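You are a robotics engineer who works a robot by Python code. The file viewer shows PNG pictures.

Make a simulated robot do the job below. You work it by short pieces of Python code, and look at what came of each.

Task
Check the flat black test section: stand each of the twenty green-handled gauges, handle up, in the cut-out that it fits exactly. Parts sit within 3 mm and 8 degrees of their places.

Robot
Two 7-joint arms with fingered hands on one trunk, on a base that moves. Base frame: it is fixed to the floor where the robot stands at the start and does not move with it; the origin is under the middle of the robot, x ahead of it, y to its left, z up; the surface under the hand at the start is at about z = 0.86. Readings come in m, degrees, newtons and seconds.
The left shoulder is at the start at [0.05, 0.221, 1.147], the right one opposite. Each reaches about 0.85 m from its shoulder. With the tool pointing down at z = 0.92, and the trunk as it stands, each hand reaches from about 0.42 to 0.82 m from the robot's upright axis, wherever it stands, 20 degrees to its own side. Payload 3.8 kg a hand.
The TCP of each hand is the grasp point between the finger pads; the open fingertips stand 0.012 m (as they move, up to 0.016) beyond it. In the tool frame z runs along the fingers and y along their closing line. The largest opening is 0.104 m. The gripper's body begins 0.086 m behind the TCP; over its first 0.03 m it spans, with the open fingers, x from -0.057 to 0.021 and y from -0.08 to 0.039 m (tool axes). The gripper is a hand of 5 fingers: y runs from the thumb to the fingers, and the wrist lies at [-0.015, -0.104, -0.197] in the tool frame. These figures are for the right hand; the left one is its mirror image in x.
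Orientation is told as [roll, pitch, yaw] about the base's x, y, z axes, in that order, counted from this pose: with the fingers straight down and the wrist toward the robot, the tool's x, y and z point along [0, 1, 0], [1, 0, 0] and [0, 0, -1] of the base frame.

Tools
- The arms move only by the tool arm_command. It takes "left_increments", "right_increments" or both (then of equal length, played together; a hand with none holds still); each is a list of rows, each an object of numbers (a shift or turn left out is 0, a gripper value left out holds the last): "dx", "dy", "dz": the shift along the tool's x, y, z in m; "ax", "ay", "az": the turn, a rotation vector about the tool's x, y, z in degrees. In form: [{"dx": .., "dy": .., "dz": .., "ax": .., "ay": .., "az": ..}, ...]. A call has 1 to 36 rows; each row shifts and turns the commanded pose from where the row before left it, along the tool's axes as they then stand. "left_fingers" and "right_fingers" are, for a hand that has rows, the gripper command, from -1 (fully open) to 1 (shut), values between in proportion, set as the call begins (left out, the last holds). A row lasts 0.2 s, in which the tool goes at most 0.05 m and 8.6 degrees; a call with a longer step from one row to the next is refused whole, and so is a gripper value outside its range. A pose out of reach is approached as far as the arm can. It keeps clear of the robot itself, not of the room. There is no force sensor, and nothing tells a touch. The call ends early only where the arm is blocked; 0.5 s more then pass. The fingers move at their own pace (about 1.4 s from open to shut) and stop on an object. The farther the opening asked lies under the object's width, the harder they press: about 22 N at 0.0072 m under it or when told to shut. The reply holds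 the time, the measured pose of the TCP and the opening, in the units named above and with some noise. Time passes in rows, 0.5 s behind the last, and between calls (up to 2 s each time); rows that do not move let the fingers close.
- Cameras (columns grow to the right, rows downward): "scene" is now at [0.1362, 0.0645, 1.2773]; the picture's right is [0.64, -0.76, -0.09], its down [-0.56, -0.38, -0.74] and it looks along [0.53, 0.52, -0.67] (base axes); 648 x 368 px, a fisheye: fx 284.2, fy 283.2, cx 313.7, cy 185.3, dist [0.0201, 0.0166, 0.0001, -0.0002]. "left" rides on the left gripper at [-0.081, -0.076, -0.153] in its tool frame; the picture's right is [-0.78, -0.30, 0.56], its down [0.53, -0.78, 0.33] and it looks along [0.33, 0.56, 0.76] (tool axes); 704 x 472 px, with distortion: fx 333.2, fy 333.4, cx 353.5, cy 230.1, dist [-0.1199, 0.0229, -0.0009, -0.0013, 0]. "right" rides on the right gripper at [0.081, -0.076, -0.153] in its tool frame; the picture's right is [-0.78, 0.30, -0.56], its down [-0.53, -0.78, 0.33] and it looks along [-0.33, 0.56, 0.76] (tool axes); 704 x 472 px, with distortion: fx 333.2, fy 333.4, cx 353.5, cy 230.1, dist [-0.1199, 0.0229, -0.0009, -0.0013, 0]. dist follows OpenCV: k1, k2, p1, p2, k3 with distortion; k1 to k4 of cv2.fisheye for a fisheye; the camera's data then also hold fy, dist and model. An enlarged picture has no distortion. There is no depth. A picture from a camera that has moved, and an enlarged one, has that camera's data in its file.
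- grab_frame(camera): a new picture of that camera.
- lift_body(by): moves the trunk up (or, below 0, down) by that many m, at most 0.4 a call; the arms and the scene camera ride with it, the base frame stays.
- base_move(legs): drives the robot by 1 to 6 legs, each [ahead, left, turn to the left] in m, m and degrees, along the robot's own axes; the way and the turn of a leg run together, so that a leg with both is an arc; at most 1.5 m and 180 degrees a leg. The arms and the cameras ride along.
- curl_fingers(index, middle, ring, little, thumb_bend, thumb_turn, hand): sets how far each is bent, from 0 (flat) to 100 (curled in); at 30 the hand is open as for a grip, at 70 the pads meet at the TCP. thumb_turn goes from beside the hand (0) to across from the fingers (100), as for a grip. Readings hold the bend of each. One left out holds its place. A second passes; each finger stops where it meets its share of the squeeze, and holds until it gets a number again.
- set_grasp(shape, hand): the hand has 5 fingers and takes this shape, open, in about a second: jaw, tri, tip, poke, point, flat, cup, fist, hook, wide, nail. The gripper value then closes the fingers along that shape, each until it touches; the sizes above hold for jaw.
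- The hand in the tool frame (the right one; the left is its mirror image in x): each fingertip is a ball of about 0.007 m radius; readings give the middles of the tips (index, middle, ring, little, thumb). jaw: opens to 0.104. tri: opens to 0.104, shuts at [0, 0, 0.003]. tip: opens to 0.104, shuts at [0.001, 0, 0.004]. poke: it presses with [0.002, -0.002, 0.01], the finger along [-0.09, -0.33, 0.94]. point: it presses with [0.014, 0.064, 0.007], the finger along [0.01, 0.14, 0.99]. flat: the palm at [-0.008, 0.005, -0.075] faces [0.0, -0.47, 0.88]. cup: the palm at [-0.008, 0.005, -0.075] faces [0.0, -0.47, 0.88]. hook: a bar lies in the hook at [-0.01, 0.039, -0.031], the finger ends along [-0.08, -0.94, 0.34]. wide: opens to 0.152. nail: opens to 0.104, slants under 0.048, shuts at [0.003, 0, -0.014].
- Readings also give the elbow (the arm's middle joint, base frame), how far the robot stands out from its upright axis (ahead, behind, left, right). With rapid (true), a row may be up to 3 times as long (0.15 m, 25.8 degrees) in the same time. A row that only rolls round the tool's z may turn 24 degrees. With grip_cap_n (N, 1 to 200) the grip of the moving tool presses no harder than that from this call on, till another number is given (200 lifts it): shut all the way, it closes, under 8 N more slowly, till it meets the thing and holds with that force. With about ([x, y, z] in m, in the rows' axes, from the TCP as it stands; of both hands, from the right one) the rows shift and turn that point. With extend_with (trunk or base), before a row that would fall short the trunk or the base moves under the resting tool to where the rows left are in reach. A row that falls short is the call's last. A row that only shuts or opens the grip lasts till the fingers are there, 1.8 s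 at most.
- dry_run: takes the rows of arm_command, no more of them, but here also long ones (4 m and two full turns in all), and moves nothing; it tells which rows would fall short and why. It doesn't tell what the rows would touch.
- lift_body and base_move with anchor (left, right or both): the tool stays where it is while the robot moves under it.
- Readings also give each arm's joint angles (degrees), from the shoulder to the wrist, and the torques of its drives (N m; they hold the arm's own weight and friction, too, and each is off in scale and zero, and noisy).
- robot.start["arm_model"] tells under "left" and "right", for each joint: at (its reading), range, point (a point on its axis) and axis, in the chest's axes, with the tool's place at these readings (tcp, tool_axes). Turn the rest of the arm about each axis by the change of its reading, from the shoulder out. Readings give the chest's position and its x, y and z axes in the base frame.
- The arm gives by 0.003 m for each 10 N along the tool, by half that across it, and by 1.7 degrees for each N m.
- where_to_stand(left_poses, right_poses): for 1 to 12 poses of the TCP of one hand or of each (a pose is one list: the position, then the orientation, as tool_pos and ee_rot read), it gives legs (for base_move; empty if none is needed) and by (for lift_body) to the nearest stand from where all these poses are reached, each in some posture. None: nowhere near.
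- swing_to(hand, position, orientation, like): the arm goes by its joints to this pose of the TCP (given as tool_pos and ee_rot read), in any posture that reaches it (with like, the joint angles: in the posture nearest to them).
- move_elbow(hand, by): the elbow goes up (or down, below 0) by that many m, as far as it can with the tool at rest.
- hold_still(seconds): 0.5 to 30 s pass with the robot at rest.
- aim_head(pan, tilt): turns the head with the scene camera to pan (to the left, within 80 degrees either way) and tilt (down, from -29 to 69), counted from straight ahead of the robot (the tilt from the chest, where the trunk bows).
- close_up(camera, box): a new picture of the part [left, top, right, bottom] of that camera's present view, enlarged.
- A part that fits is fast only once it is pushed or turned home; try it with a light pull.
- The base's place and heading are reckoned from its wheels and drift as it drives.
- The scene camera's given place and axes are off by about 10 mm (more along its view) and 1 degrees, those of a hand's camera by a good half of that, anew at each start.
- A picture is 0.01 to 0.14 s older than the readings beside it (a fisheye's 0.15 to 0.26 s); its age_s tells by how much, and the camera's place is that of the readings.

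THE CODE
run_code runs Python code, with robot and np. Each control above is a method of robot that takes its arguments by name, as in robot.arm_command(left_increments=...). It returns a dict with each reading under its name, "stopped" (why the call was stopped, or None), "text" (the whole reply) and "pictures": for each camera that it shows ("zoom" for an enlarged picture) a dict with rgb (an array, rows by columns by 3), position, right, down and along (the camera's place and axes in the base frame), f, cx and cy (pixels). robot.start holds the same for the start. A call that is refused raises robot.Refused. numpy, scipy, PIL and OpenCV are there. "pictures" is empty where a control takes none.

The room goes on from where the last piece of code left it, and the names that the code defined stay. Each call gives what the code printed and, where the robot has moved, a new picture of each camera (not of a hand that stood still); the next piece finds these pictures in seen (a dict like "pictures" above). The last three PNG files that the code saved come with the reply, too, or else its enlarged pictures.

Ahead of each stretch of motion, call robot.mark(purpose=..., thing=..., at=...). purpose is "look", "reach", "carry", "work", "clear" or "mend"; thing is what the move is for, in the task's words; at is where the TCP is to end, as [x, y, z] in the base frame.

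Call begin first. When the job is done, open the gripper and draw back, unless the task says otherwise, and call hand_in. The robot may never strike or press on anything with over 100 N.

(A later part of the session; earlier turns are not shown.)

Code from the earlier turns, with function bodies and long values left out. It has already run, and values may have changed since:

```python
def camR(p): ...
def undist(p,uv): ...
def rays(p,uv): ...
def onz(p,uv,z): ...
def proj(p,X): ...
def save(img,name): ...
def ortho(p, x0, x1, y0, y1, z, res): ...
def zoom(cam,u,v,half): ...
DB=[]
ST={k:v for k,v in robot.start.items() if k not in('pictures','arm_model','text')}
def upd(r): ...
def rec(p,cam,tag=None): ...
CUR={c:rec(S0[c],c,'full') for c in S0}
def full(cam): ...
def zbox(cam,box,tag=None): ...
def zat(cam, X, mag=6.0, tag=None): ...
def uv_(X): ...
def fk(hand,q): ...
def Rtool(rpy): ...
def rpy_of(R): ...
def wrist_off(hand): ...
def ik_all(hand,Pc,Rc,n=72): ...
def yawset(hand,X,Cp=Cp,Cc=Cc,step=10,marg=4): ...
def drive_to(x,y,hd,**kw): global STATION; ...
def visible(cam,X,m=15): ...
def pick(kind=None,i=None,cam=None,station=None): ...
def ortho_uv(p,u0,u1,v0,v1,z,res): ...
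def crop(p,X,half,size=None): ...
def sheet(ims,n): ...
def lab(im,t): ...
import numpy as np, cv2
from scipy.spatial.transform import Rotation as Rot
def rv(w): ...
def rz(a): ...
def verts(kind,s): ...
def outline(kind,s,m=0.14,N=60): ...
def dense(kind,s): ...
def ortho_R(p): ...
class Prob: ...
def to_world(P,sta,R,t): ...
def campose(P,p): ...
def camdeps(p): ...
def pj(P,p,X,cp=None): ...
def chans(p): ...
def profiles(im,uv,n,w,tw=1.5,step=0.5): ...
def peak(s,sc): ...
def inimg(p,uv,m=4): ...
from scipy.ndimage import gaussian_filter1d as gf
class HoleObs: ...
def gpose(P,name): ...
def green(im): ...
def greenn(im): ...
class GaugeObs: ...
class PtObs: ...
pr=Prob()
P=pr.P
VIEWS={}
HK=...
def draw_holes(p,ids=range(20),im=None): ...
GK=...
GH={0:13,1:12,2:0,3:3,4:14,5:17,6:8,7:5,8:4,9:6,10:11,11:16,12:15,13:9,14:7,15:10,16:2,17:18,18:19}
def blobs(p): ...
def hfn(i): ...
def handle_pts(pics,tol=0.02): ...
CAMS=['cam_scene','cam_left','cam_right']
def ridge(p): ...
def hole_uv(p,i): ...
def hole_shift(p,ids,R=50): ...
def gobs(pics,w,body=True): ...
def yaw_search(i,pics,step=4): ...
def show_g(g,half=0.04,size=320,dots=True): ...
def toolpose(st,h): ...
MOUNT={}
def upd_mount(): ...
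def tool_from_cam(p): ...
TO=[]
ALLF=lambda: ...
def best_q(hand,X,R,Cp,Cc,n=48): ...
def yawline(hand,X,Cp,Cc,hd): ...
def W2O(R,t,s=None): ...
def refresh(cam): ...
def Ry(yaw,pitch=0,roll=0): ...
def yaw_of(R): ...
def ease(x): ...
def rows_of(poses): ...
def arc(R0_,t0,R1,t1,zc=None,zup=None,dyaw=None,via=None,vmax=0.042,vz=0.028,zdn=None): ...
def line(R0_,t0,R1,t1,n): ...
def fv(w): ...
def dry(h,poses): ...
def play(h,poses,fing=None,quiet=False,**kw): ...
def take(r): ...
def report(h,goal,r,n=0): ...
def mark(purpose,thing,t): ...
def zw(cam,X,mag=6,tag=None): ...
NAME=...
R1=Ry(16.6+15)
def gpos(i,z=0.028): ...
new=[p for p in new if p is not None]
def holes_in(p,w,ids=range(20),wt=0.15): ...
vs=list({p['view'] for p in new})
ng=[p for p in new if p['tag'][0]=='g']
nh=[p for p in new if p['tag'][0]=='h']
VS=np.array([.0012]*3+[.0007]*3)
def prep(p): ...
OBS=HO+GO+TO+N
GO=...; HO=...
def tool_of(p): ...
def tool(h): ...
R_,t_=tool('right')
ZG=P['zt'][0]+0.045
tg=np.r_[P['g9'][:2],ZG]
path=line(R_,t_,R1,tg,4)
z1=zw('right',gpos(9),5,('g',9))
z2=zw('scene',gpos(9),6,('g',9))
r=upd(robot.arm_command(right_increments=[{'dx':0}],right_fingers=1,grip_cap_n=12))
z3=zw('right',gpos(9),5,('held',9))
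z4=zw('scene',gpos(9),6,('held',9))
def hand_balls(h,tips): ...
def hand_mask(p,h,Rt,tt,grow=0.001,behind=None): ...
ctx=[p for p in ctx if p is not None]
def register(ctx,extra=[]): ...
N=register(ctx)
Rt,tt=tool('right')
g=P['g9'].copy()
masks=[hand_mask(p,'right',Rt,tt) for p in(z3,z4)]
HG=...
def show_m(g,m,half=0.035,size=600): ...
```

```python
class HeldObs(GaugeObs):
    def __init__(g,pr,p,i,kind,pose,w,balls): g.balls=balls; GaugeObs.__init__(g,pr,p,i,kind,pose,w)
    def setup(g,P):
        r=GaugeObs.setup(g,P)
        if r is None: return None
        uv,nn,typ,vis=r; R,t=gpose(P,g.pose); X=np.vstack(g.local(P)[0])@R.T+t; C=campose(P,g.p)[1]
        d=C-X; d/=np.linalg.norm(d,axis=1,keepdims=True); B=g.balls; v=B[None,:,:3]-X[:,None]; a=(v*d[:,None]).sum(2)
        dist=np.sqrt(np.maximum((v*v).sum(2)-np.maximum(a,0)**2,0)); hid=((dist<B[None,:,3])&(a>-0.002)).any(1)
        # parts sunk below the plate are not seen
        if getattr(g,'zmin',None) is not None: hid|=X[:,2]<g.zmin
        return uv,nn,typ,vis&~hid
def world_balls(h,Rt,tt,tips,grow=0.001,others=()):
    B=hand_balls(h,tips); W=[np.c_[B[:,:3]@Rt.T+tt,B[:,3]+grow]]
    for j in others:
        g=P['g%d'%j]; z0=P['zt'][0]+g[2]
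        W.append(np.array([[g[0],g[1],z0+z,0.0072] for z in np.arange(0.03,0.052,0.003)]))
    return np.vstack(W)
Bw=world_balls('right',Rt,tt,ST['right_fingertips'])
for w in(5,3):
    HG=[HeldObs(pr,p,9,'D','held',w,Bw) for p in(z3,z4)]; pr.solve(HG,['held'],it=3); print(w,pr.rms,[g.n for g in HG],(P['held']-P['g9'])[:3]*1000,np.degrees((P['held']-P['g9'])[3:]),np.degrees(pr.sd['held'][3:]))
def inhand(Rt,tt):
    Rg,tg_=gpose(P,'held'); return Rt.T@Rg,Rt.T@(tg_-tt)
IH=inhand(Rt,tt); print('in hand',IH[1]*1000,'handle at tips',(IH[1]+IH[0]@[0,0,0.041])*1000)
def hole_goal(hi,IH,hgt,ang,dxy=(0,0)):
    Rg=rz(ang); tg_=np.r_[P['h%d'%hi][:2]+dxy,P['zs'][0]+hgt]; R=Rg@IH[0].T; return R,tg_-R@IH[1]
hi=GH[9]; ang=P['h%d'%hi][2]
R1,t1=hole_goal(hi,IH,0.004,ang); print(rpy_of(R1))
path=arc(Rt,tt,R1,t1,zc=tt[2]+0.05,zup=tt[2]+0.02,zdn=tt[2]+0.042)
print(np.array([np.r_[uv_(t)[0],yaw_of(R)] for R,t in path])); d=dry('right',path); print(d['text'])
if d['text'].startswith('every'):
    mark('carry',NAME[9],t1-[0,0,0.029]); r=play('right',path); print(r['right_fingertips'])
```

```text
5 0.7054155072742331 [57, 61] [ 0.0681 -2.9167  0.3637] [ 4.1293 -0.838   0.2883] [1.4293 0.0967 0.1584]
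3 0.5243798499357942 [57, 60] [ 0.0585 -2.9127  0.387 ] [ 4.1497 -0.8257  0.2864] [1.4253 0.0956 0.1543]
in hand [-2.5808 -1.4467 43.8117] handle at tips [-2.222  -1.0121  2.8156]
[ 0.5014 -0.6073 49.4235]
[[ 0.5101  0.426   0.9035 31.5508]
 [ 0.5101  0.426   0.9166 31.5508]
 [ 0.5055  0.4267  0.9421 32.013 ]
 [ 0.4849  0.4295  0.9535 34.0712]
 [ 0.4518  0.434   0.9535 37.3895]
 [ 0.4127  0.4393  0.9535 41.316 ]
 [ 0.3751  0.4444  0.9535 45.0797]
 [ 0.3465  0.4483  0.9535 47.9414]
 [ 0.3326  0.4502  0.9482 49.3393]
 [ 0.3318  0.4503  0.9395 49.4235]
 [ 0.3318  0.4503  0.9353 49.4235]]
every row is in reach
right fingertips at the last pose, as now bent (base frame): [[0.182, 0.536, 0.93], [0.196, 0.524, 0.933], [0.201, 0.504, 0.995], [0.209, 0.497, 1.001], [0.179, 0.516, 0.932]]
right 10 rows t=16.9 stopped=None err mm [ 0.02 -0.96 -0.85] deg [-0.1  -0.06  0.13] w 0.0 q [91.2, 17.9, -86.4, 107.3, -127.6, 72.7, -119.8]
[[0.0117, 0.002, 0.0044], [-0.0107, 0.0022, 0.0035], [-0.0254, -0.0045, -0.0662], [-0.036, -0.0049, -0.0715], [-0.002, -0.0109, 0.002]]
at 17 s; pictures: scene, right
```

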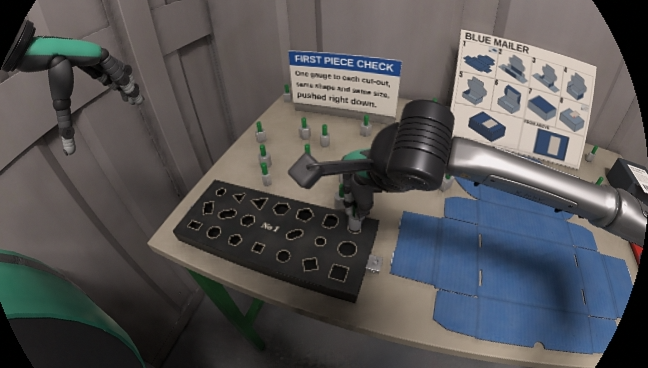

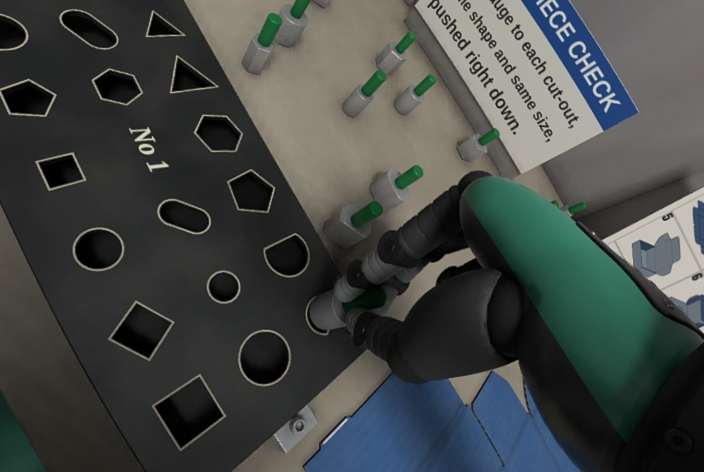

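```python
def hpos(i): return np.r_[P['h%d'%i][:2],P['zs'][0]]
def near_holes(hi,n=3):
    d=[np.linalg.norm(P['h%d'%k][:2]-P['h%d'%hi][:2]) for k in range(20)]; return [k for k in np.argsort(d)[1:n+1]]
def set_held(Rt,tt,IH):
    Rg=Rt@IH[0]; t=tt+Rt@IH[1]; z=Rg[:,2]; ax=np.cross([0,0,1.],z); s=np.linalg.norm(ax); w=ax/max(s,1e-12)*np.arcsin(min(1,s)); Rz_=rv(w).T@Rg
    pr.add('held',[t[0],t[1],t[2]-P['zt'][0],np.arctan2(Rz_[1,0],Rz_[0,0]),w[0],w[1]],[.004,.004,.003,.10,.06,.06])
ctx=[zw('right',hpos(k),2.5,('h',k)) for k in(11,12,4,17)]+[zw('scene',hpos(k),6,('h',k)) for k in(11,8)]
za=zw('right',hpos(6)+[0,0,0.02],4.5,('held',9)); zb=zw('scene',hpos(6)+[0,0,0.01],6,('held',9))
N=register(ctx); print(pr.rms,[(v,P[v]*1000,pr.sd[v]*1000) for v in {p['view'] for p in ctx}])
Rt,tt=tool('right'); print('tool err',(tt-t1)*1000,rpy_of(Rt),rpy_of(R1))
set_held(Rt,tt,IH); Bw=world_balls('right',Rt,tt,ST['right_fingertips'])
def held_rel(hi,ang):
    g=P['held']; return np.r_[(g[:2]-P['h%d'%hi][:2])*1000,(g[2]+P['zt'][0]-P['zs'][0])*1000,(np.degrees(g[3]-ang)+180)%360-180,np.degrees(g[4:])]
print(held_rel(6,ang))
for w in(24,12,6,3):
    HG=[HeldObs(pr,p,9,'D','held',w,Bw) for p in(za,zb)]; pr.solve(HG,['held'],it=3); print(w,pr.rms,[g.n for g in HG],held_rel(6,ang),pr.sd['held'][:3]*1000,np.degrees(pr.sd['held'][3:]))
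def show_h(g,half=0.035,size=600):
    p=g.p; o=p['rgb']; p['rgb']=(255*(o/255.)**0.7).astype(np.uint8)
    try: return show_g(g,half,size)
    finally: p['rgb']=o
save(np.hstack([show_h(g,0.042,800) for g in HG]),'a.png')
```

```text
0.11918161986570702 [('v15', array([-0.4873, -0.1901,  0.6902,  1.316 , -0.4794,  0.0202]), array([0.3306, 0.2983, 0.1426, 0.1488, 0.162 , 0.0841])), ('v14', array([ 0.7271,  0.194 , -1.6076, -0.8347,  0.3625, -0.6584]), array([0.4015, 0.5099, 0.2758, 0.1001, 0.094 , 0.0466]))]
tool err [-0.9755 -1.0994 -0.8549] [ 0.3476 -0.5779 49.6407] [ 0.5014 -0.6073 49.4235]
[-0.8922 -1.1889  3.1516  0.2156 -0.1221 -0.0981]
24 1.5450170217564987 [60, 59] [-1.0864  0.3136  0.4855  3.5079 -1.6045  4.6374] [0.6898 0.3502 1.2843] [4.8346 0.7347 0.8763]
12 1.5250318459656733 [49, 53] [-1.0515  0.2254 -0.0693  4.9415 -2.3526  5.3196] [0.5126 0.2379 0.9498] [3.8998 1.0111 0.556 ]
6 1.2088636615432289 [45, 53] [-1.1341 -0.2212  0.3151  5.5168 -3.045   4.9736] [0.2983 0.1271 0.5707] [2.5714 0.563  0.3027]
3 0.804651654290093 [36, 52] [-1.0597 -0.2934  0.1992  5.2037 -3.0096  4.9746] [0.2473 0.0896 0.4775] [2.0666 0.4474 0.2394]
at 17 s; pictures: a.png
```

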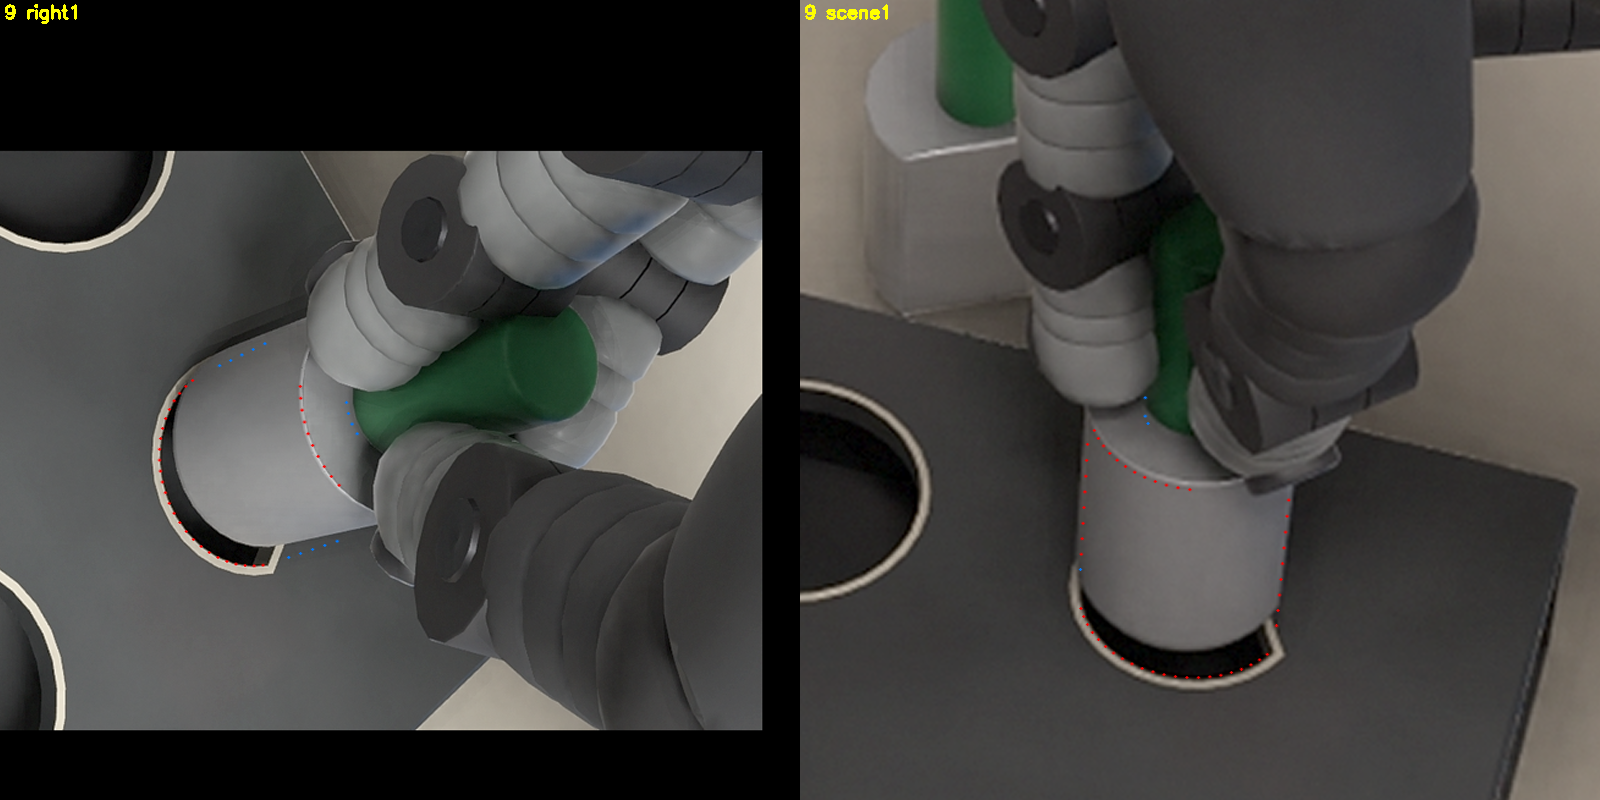

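```python
def opened(p,depth):
    if '_op' not in p:
        k=int(p['f']*0.0019/depth+3)|1; p['_op']=cv2.morphologyEx(p['rgb'],cv2.MORPH_OPEN,cv2.getStructuringElement(cv2.MORPH_ELLIPSE,(k,k)))
    return p['_op']
class HeldObs(GaugeObs):
    def __init__(g,pr,p,i,kind,pose,w,balls,zmin=None,onplate=True):
        g.balls=balls; g.zmin=zmin; g.onplate=onplate; GaugeObs.__init__(g,pr,p,i,kind,pose,w)
    def setup(g,P):
        r=GaugeObs.setup(g,P)
        if r is None: return None
        uv,nn,typ,vis=r; R,t=gpose(P,g.pose); X=np.vstack(g.local(P)[0])@R.T+t; C=campose(P,g.p)[1]
        d=C-X; d/=np.linalg.norm(d,axis=1,keepdims=True); B=g.balls; v=B[None,:,:3]-X[:,None]; a=(v*d[:,None]).sum(2)
        dist=np.sqrt(np.maximum((v*v).sum(2)-np.maximum(a,0)**2,0)); rad=B[None,:,3]*np.where(typ>=3,0.78,1.0)[:,None]
        hid=((dist<rad)&(a>np.where(typ>=3,0.003,-0.002)[:,None])).any(1)
        if g.zmin is not None: hid|=X[:,2]<g.zmin
        return uv,nn,typ,vis&~hid
    def measure(g,P,w):
        g.n=0; p=g.p; r=g.setup(P)
        if r is None: return
        uv,nn,typ,vis=r; vis=vis&inimg(p,uv,w+4); k=np.where(vis)[0]
        if len(k)<6: return
        R,t=gpose(P,g.pose); Rc,tc=campose(P,p); dep=(t-tc)@Rc[:,2]
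        # outline samples: nothing of the body lies beyond them
        o=dense(g.kind,P['gs%d'%g.i]); Q=np.vstack([np.c_[o,np.zeros(len(o))],np.c_[o,np.full(len(o),P['gd'][0])]])@R.T+t
        hull=cv2.convexHull(pj(P,p,Q).astype(np.float32)); sil=np.array([cv2.pointPolygonTest(hull,(float(a),float(b)),True)<1.5 for a,b in uv[k]])
        uv,nn,typ=uv[k],nn[k],typ[k]; sil&=typ<3
        s,pf=profiles(p['rgb'].astype(np.float32),uv,nn,w+4,2.0)
        if g.onplate and w>3:
            po=profiles(opened(p,dep).astype(np.float32),uv,nn,w+4,2.0)[1]; pf[sil]=po[sil]
        core=np.abs(s)<=w; prox=np.exp(-0.5*(s[core]/(1.0*w))**2); gr=gf(pf,1.8,axis=1,order=1)*2
        G=-green(gr)[:,core]; L=gr.mean(2); ch=gr[...,0]-gr[...,2]-L*(pf[...,0]-pf[...,2])/(pf.mean(2)+5)
        B=np.sqrt(L**2+(2.0*ch)**2)[:,core]
        if g.onplate: B=np.where((sil&(typ==1))[:,None],np.maximum(-L[:,core],0),B)
        sc=np.where((typ>=3)[:,None],G,B); d,b,i,ok=peak(s[core],sc*prox); i=i+np.argmax(core); kk=np.arange(len(k))
        pi=pf[kk,np.maximum(i-7,0)]; po=pf[kk,np.minimum(i+7,len(s)-1)]; gi,go=greenn(pi),greenn(po)
        ok&=np.where(typ>=3,(b>1.5)&(gi>0.3)&(go<0.25),(b>1.6)&(gi<0.25)&(go<0.25))
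        if g.onplate:
            pr_=profiles(p['rgb'].astype(np.float32),uv+nn*d[:,None],nn,5,2.0)[1].mean(2)
            ok&=~(sil&(pr_[:,4:].max(1)>pr_[:,0]*1.2+8)&(pr_[:,4:].max(1)>130)&(typ==1))
        g.score=float(np.minimum(b,6)[typ<3].sum())
        if ok.sum()<6: return
        g.k=k[ok]; g.nn=nn[ok]; g.m=(uv+nn*d[:,None])[ok]; g.n=int(ok.sum()); g.typ=typ[ok]; g.str=b[ok]; g.sil=sil[ok]
        g.sig=np.where(g.sil,0.45,0.9)*max(1,w/5)*max(1,p['f']/dep/6000); g.w=0.3*np.minimum(g.str/4,1); g.nvis=len(k)
set_held(Rt,tt,IH)
for w in(24,12,6,3):
    HG=[HeldObs(pr,p,9,'D','held',w if p['cam']!='scene' else max(3,w//2),Bw) for p in(za,zb)]; pr.solve(HG,['held'],it=3); print(w,pr.rms,[g.n for g in HG],held_rel(6,ang),pr.sd['held'][:3]*1000,np.degrees(pr.sd['held'][3:]))
save(np.hstack([show_h(g,0.036,900) for g in HG]),'a.png')
```

```text
24 1.5802888367518728 [75, 75] [ 0.2092  1.3074  3.7278  9.0255  1.3028 -0.1731] [0.378  0.1604 0.5357] [2.5435 0.5075 0.4704]
12 1.4213915474505912 [63, 66] [ 0.1162  1.3229  3.677  14.2582  0.8968 -0.0423] [0.2062 0.0933 0.2864] [1.9464 0.295  0.2725]
6 1.060026766951849 [59, 54] [-0.1988  1.3535  3.8107 17.6485  0.5737  0.2204] [0.1391 0.0512 0.2141] [1.901  0.1612 0.1693]
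3 0.9122280878378751 [59, 56] [-0.3102  1.375   3.9111 18.8319  0.5437  0.2883] [0.113  0.0388 0.2013] [2.0305 0.1331 0.1416]
at 17 s; pictures: a.png
```

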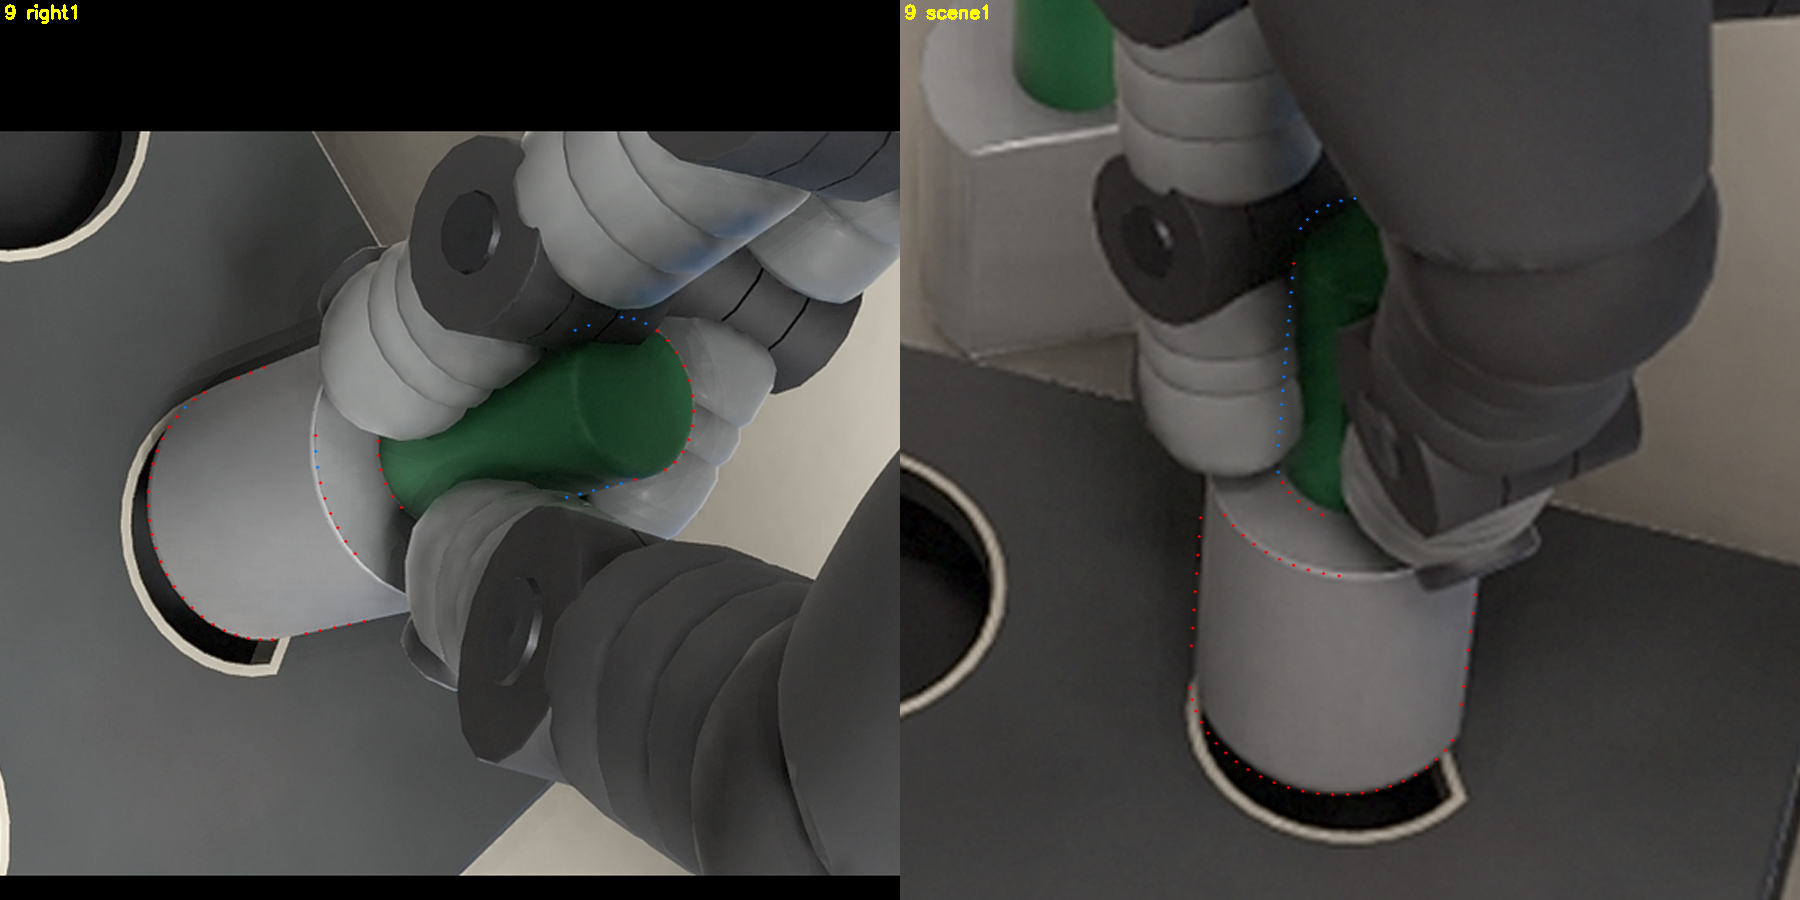

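```python
print(za['age_s'],zb['age_s'])
r=upd(robot.hold_still(seconds=0.5)); print(r['t'],r['right_fingertips'],r['right_bend'])
ctx=[zw('right',hpos(k),2.5,('h',k)) for k in(11,12,4,17)]+[zw('scene',hpos(k),6,('h',k)) for k in(11,8)]
za0,zb0=za,zb
za=zw('right',hpos(6)+[0,0,0.02],4.5,('held',9)); zb=zw('scene',hpos(6)+[0,0,0.01],6,('held',9)); print(za['age_s'],zb['age_s'])
N=register(ctx); Rt,tt=tool('right'); print('tool err',(tt-t1)*1000,rpy_of(Rt),rpy_of(R1))
Bw=world_balls('right',Rt,tt,ST['right_fingertips'])
for w in(12,6,4,3):
    if w==12: P['held'][3]=ang; pr.prior['held'][0][:]=P['held']
    HG=[HeldObs(pr,p,9,'D','held',w if p['cam']!='scene' else max(4,w//2),Bw) for p in(za,zb)]; pr.solve(HG,['held'],it=3); print(w,pr.rms,[g.n for g in HG],held_rel(6,ang),pr.sd['held'][:3]*1000,np.degrees(pr.sd['held'][3:]))
save(np.hstack([show_h(g,0.036,900) for g in HG]),'a.png')
```

```text
0.024 0.215
17.4 [[0.0117, 0.002, 0.0044], [-0.0094, 0.0034, 0.0032], [-0.0254, -0.0045, -0.0662], [-0.036, -0.0049, -0.0715], [-0.002, -0.0109, 0.002]] [69.0, 71.0, 100.0, 100.0, 66.0, 100.0]
0.034 0.192
tool err [-0.8246 -1.2097 -1.1207] [ 0.3748 -0.5695 49.6242] [ 0.5014 -0.6073 49.4235]
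12 1.2174064792458172 [62, 53] [-0.0847  1.3591  2.8622  8.2349  0.4393  0.7463] [0.2168 0.0887 0.2902] [2.1339 0.3026 0.2762]
6 0.929967958084922 [60, 56] [ 0.0106  1.3795  2.8365 12.7848  0.4511  0.7778] [0.1277 0.0486 0.1987] [1.5197 0.1635 0.162 ]
4 0.8451688123401805 [59, 56] [ 0.0484  1.3887  2.8494 14.4715  0.4373  0.7379] [0.1021 0.0387 0.1798] [1.4988 0.1411 0.1403]
3 0.7412281387906119 [56, 55] [ 0.0554  1.3929  2.866  14.8373  0.4333  0.7239] [0.0955 0.0404 0.1762] [1.5372 0.1443 0.1379]
at 17 s; pictures: scene, a.png
```

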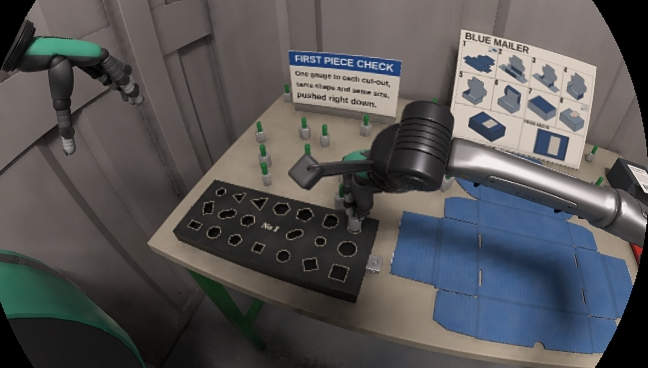

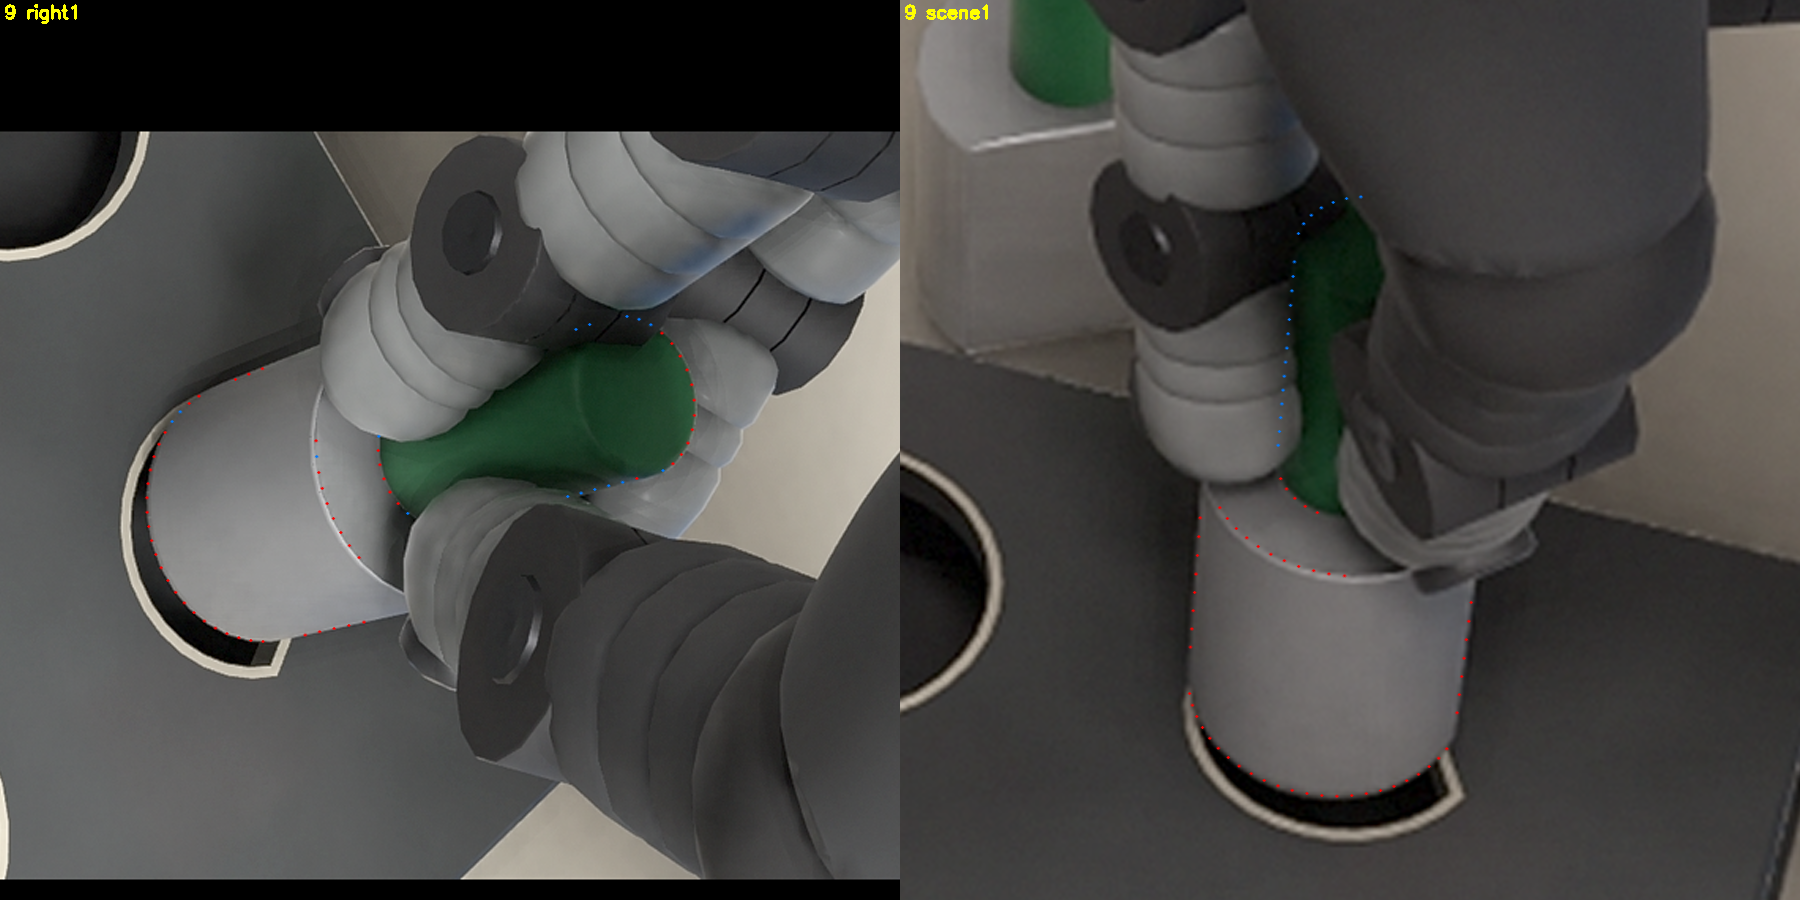

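```python
def settle(path,n=2): return path+[path[-1]]*n
def hover_measure(h,i,ang,IH,others=(),ws=(16,8,4,3),cams=None,zmin=None,ysig=0.3,show=True):
    hi=GH[i]; cams=cams or (h,'scene'); ctx=[]
    for cam in cams:
        if CUR[cam]['st']['t']!=ST['t']: refresh(cam)
        p=prep(CUR[cam]); Rc,tc=campose(P,p)
        if cam=='scene':
            c=hpos(hi); ks=[k for k in near_holes(hi,8) if (hpos(k)-c)@(tc-c)>0 or True][:8]
            ks=sorted(ks,key=lambda k:np.linalg.norm(hpos(k)[:2]-tc[:2]))[:1]+[10 if hi in(0,1,2,7,8,13,14) else 9]
            ctx+=[zw(cam,hpos(k),6,('h',k)) for k in ks]
        else:
            Rt,tt=tool(h); cand=[]
            for k in range(20):
                uv=pj(P,p,hpos(k)[None])[0]; d=Rt.T@(hpos(k)-tt); s=1 if h=='right' else -1
                if (hpos(k)-tc)@Rc[:,2]>0.05 and 40<uv[0]<664 and 35<uv[1]<437 and (d[0]*s>-0.01 or d[1]<-0.06) and k!=hi: cand.append(k)
            ks=[]
            cand.sort(key=lambda k:np.linalg.norm(hpos(k)-hpos(hi)))
            for k in cand:
                if all(np.linalg.norm(hpos(k)-hpos(j))>0.06 for j in ks) and len(ks)<4: ks.append(k)
            ctx+=[zw(cam,hpos(k),2.5,('h',k)) for k in ks]
    ctx=[p for p in ctx if p is not None]
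    zs_=[zw(c,hpos(hi)+[0,0,0.02 if c!='scene' else 0.01],4.5 if c==h else 6,('held',i)) for c in cams]; zs_=[z for z in zs_ if z is not None]
    N=register(ctx); Rt,tt=tool(h); print('reg rms %.2f'%pr.rms,{c:sum(g.n for g in N if g.p['cam']==c) for c in cams})
    set_held(Rt,tt,IH); pr.prior['held'][1][3]=1e-9 if GK[i]=='circ' else ysig
    Bw=world_balls(h,Rt,tt,ST[h+'_fingertips'],others=others); print('predicted',held_rel(hi,ang).round(2))
    for w in ws:
        HG=[HeldObs(pr,p,i,GK[i],'held',w if p['cam']==h else max(3,w//2),Bw,zmin) for p in zs_]; pr.solve(HG,['held'],it=3)
    print('measured ',held_rel(hi,ang).round(2),'sd',(pr.sd['held'][:3]*1000).round(2),np.degrees(pr.sd['held'][3:]).round(2),'rms %.2f'%pr.rms,[g.n for g in HG])
    if show: save(np.hstack([show_h(g,0.036,800) for g in HG]),'a.png')
    return Rt,tt,inhand(Rt,tt),HG
IH=inhand(Rt,tt); print('in hand',IH[1]*1000,'handle at tips',(IH[1]+IH[0]@[0,0,0.041])*1000)
R1,t1=hole_goal(6,IH,0.002,ang)
r=play('right',settle(line(Rt,tt,R1,t1,4)))
Rt,tt,IH,HG=hover_measure('right',9,ang,IH); print('tool err',(tt-t1)*1000,np.degrees(Rot.from_matrix(Rt@R1.T).as_rotvec()),ST['right_fingertips'])
```

```text
in hand [-1.4652  1.1271 43.8635] handle at tips [-1.7925  1.6339  2.868 ]
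right 6 rows t=18.7 stopped=None err mm [ 1.56 -0.03  1.31] deg [0.34 0.11 0.05] w 0.0007 q [91.8, 13.5, -87.4, 106.6, -132.2, 83.1, -104.0]
reg rms 0.11 {'right': 922, 'scene': 1014}
predicted [ 0.81  0.92  2.46 -0.04  0.38  0.07]
measured  [ 0.12 -0.46  4.09 -0.64 -2.25 -0.16] sd [0.09 0.04 0.16] [0.86 0.13 0.15] rms 0.56 [55, 39]
tool err [0.8664 0.6319 0.4685] [ 0.382   0.0751 -0.0392] [[0.0103, 0.0045, 0.005], [-0.0098, 0.0021, 0.0021], [-0.0254, -0.0045, -0.0662], [-0.036, -0.0049, -0.0715], [0.0002, -0.0113, 0.0029]]
at 19 s; pictures: scene, right, a.png
```

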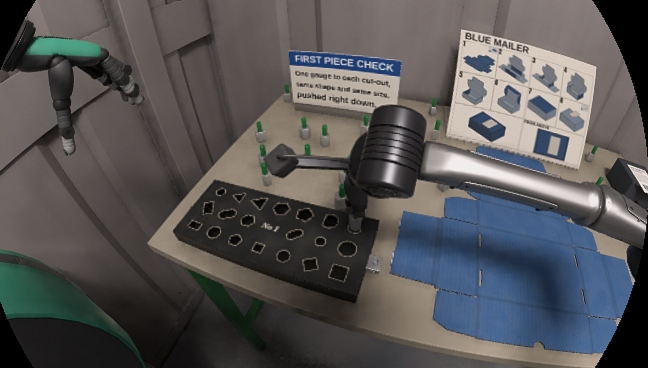

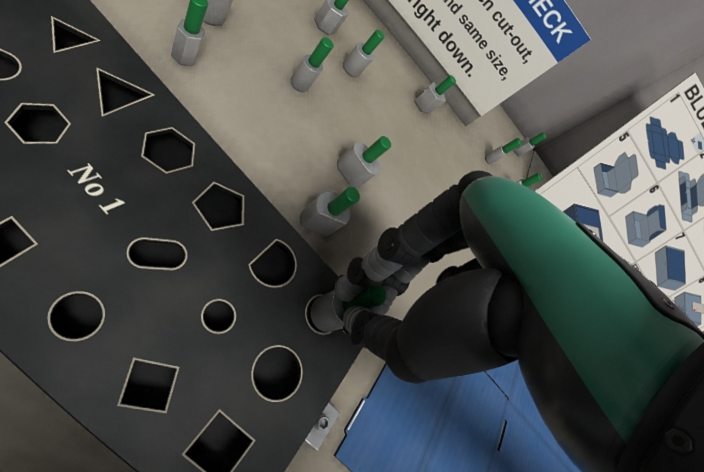

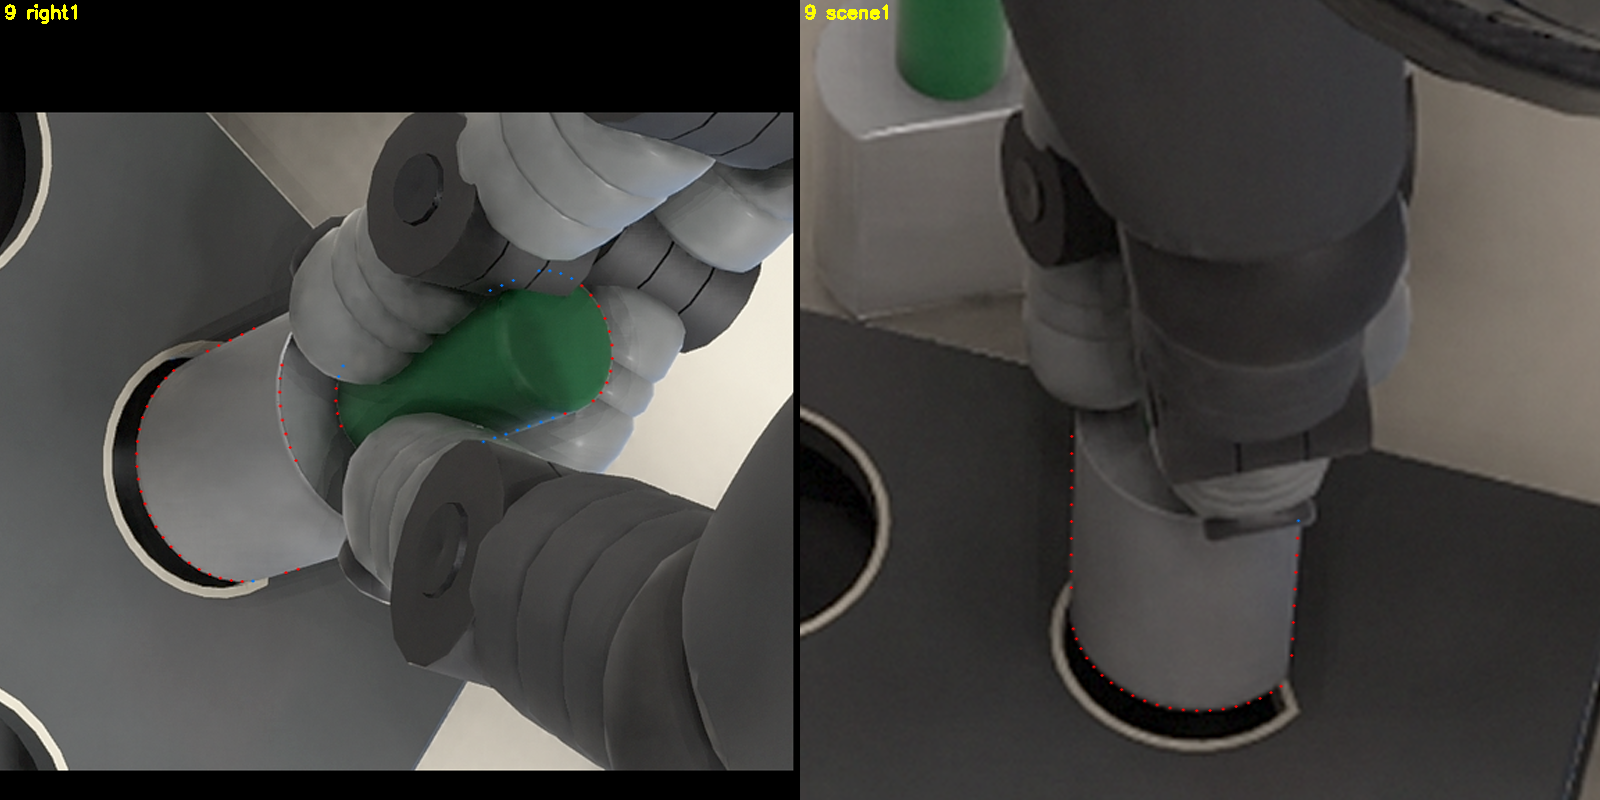

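```python
def normcrop(p,cx=-0.005,cy=0.225,half=0.16,size=640):
    k=2*half*p['f']/size; M=np.array([[k,0,p['cx']+(cx-half)*p['f']],[0,k,p['cy']+(cy-half)*p['f']]])
    im=cv2.warpAffine(p['rgb'],M,(size,size),flags=cv2.INTER_CUBIC|cv2.WARP_INVERSE_MAP); return (255*(im/255.)**0.7).astype(np.uint8)
ims=[normcrop(p) for p in(z3,za0,za,HG[0].p)]
for im in ims:
    for a in range(0,640,80): im[a,::4]=[255,255,0]; im[::4,a]=[255,255,0]
save(sheet(ims,2),'a.png'); print(IH[1]*1000,(IH[1]+IH[0]@[0,0,0.041])*1000)
```

```text
[-2.2109 -0.1988 42.2146] [-0.8956  1.2453  1.2612]
at 19 s; pictures: a.png
```

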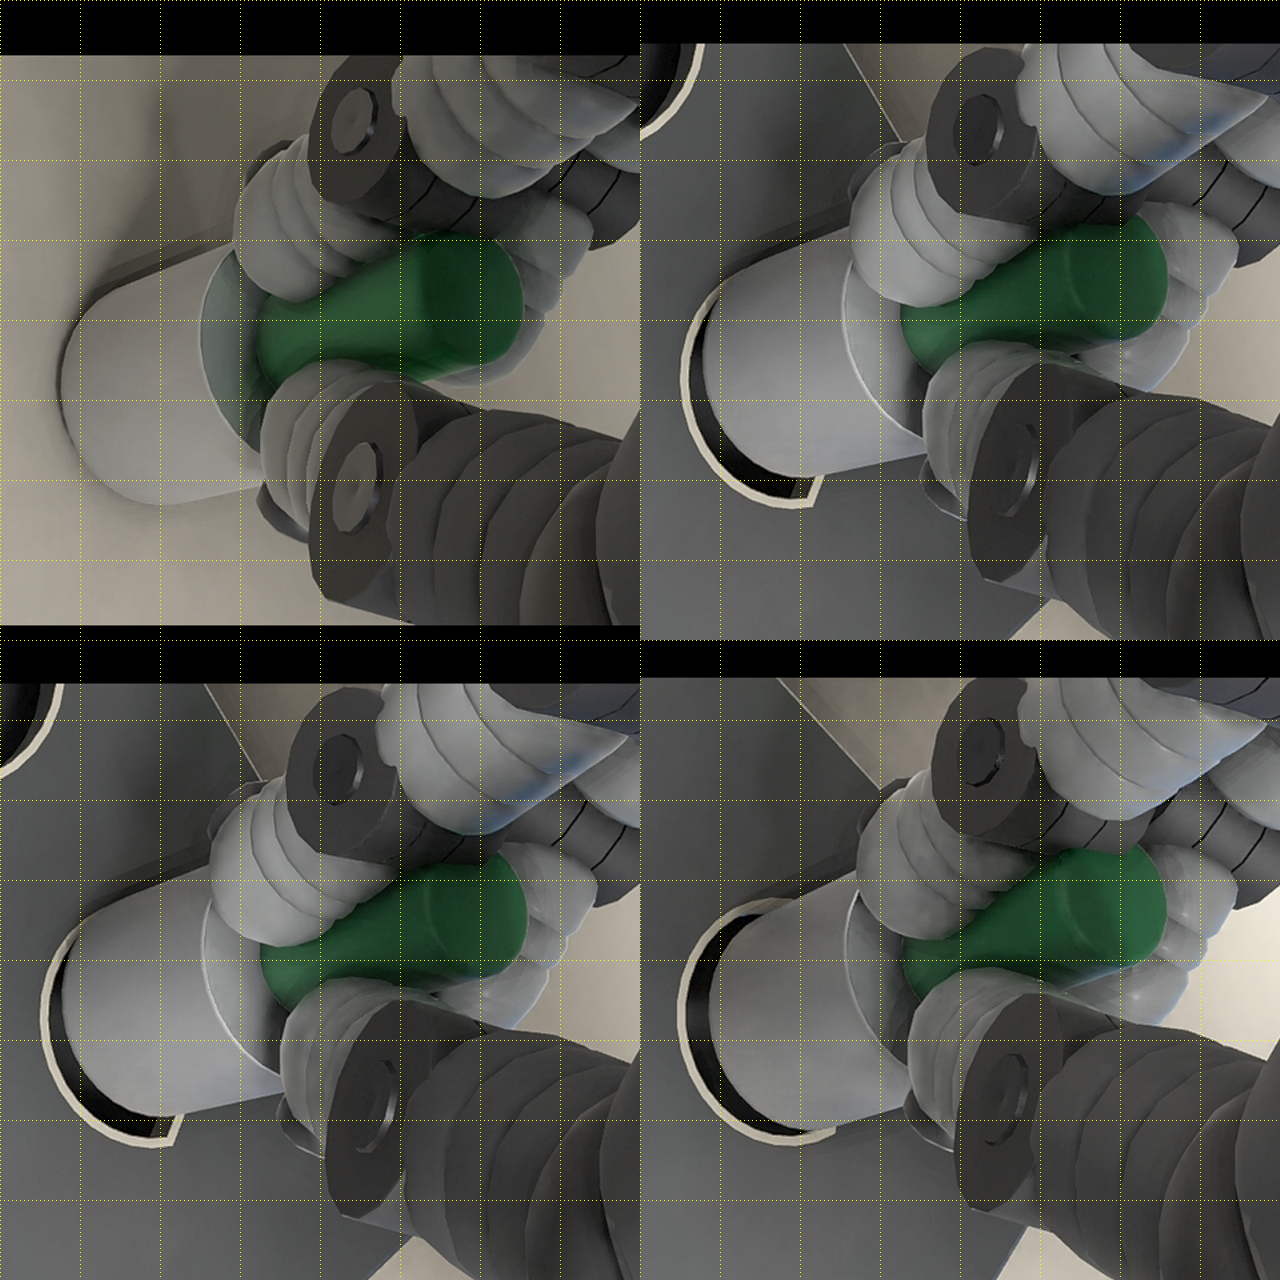

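```python
R1,t1=hole_goal(6,IH,0.002,ang)
r=play('right',settle(line(Rt,tt,R1,t1,3)))
IH0=IH; Rt,tt,IH,HG=hover_measure('right',9,ang,IH,ws=(12,6,4,3)); print('tool err',(tt-t1)*1000,np.degrees(Rot.from_matrix(Rt@R1.T).as_rotvec()),ST['right_fingertips'],(IH[1]-IH0[1])*1000)
```

```text
right 5 rows t=19.9 stopped=None err mm [ 1.59 -1.49  1.02] deg [ 0.02 -0.22 -0.07] w 0.0006 q [90.9, 15.4, -87.4, 108.5, -133.8, 80.9, -103.2]
reg rms 0.11 {'right': 914, 'scene': 1015}
predicted [ 0.02 -0.04  2.84 -0.05  0.03 -0.14]
measured  [  2.58  -0.47   1.72 -18.55  -0.43  -1.35] sd [0.09 0.04 0.17] [0.66 0.15 0.17] rms 0.66 [53, 37]
tool err [-0.0867 -0.0686  0.8358] [ 0.0344 -0.1431 -0.0499] [[0.0101, 0.0059, 0.0052], [-0.0108, 0.0009, 0.0009], [-0.0254, -0.0045, -0.0662], [-0.036, -0.0049, -0.0715], [0.0007, -0.0101, 0.0017]] [-1.8597  1.8007  1.1303]
at 20 s; pictures: scene, a.png
```

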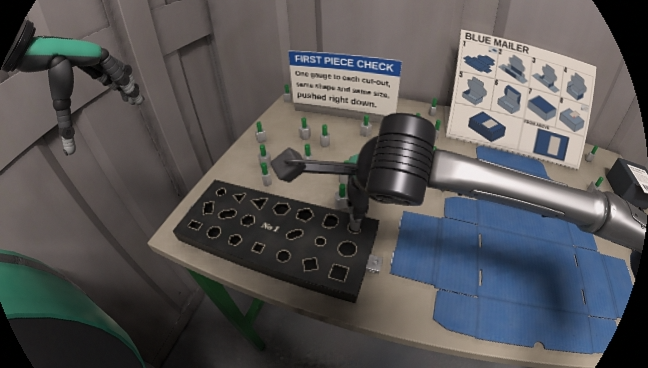

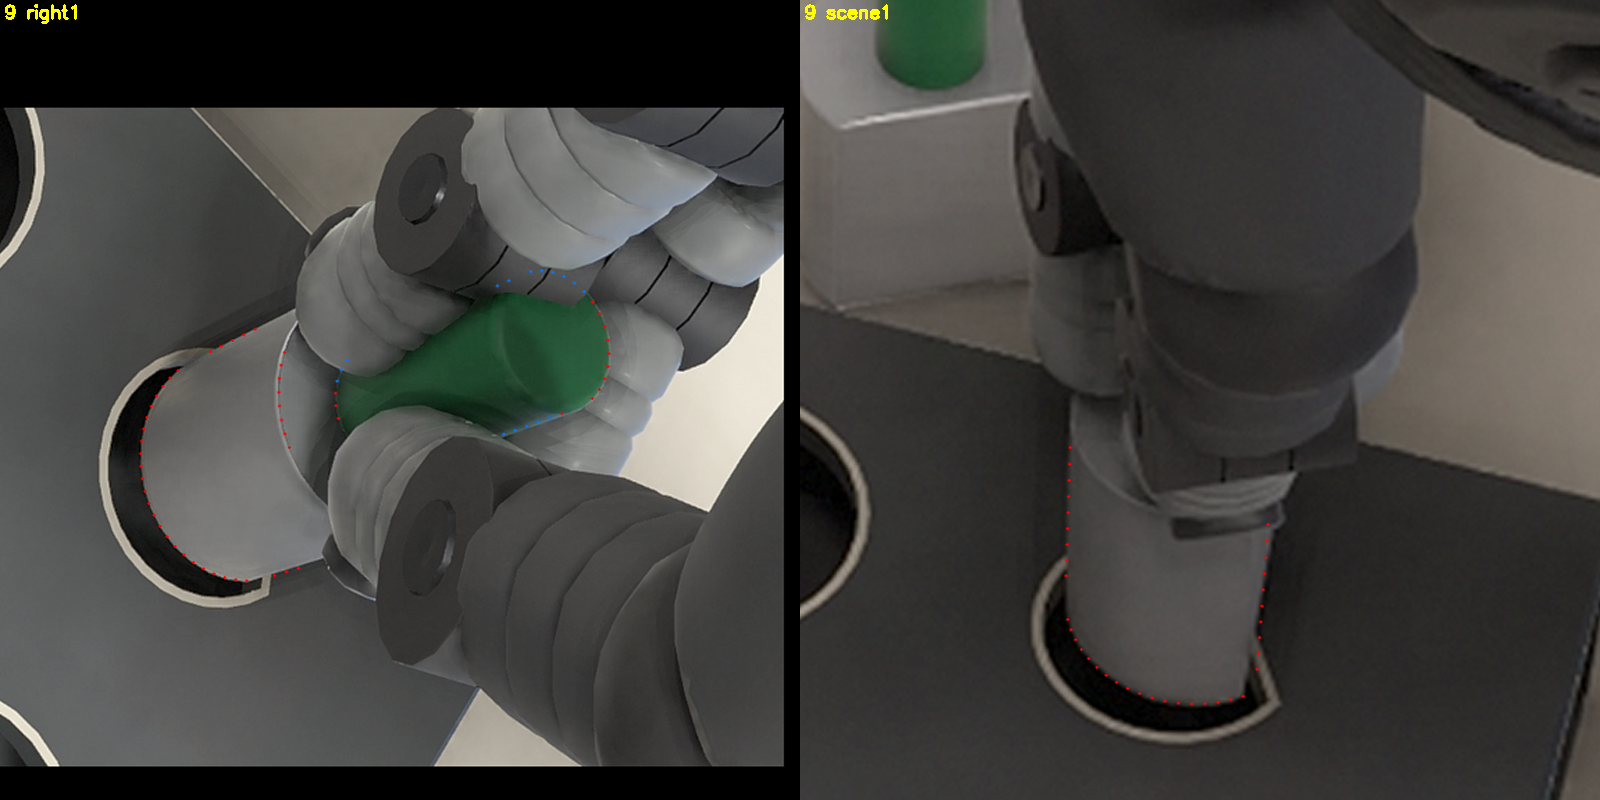

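```python
R1,t1=hole_goal(6,IH,0.003,ang)
mark('mend',NAME[9],t1)
r=play('right',settle(line(Rt,tt,R1,t1,4)),grip_cap_n=5)
IH0=IH; p0=HG[0].p; Rt,tt,IH,HG=hover_measure('right',9,ang,IH,ws=(24,16,12,6,4,3)); print('tool err',(tt-t1)*1000,np.degrees(Rot.from_matrix(Rt@R1.T).as_rotvec()),ST['right_fingertips'],ST['right_bend'],(IH[1]-IH0[1])*1000)
def grid(im):
    for a in range(0,640,80): im[a,::4]=[255,255,0]; im[::4,a]=[255,255,0]
    return im
save(np.vstack([np.hstack([show_h(g,0.036,640) for g in HG]),np.hstack([grid(normcrop(p)) for p in(p0,HG[0].p)])]),'a.png')
```

```text
right 6 rows t=21.4 stopped=None err mm [0.67 0.17 0.59] deg [ 0.18  0.09 -0.1 ] w 0.0 q [90.6, 20.9, -86.2, 108.5, -125.5, 67.4, -123.6]
reg rms 0.11 {'right': 1125, 'scene': 1025}
predicted [-0.15 -0.61  2.64 -0.15  0.13  0.02]
measured  [-2.49  1.24  2.36  3.85  2.14  2.52] sd [0.11 0.05 0.21] [1.1  0.13 0.14] rms 0.65 [51, 63]
tool err [-0.1416 -0.6977 -0.3662] [ 0.1325  0.0183 -0.1485] [[0.0107, 0.0046, 0.0044], [-0.009, 0.0031, 0.0031], [-0.0254, -0.0043, -0.0652], [-0.0375, -0.0046, -0.0698], [0.0009, -0.0107, 0.0025]] [69.0, 71.0, 100.0, 100.0, 67.0, 100.0] [2.9569 0.095  0.4383]
at 21 s; pictures: scene, right, a.png
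```

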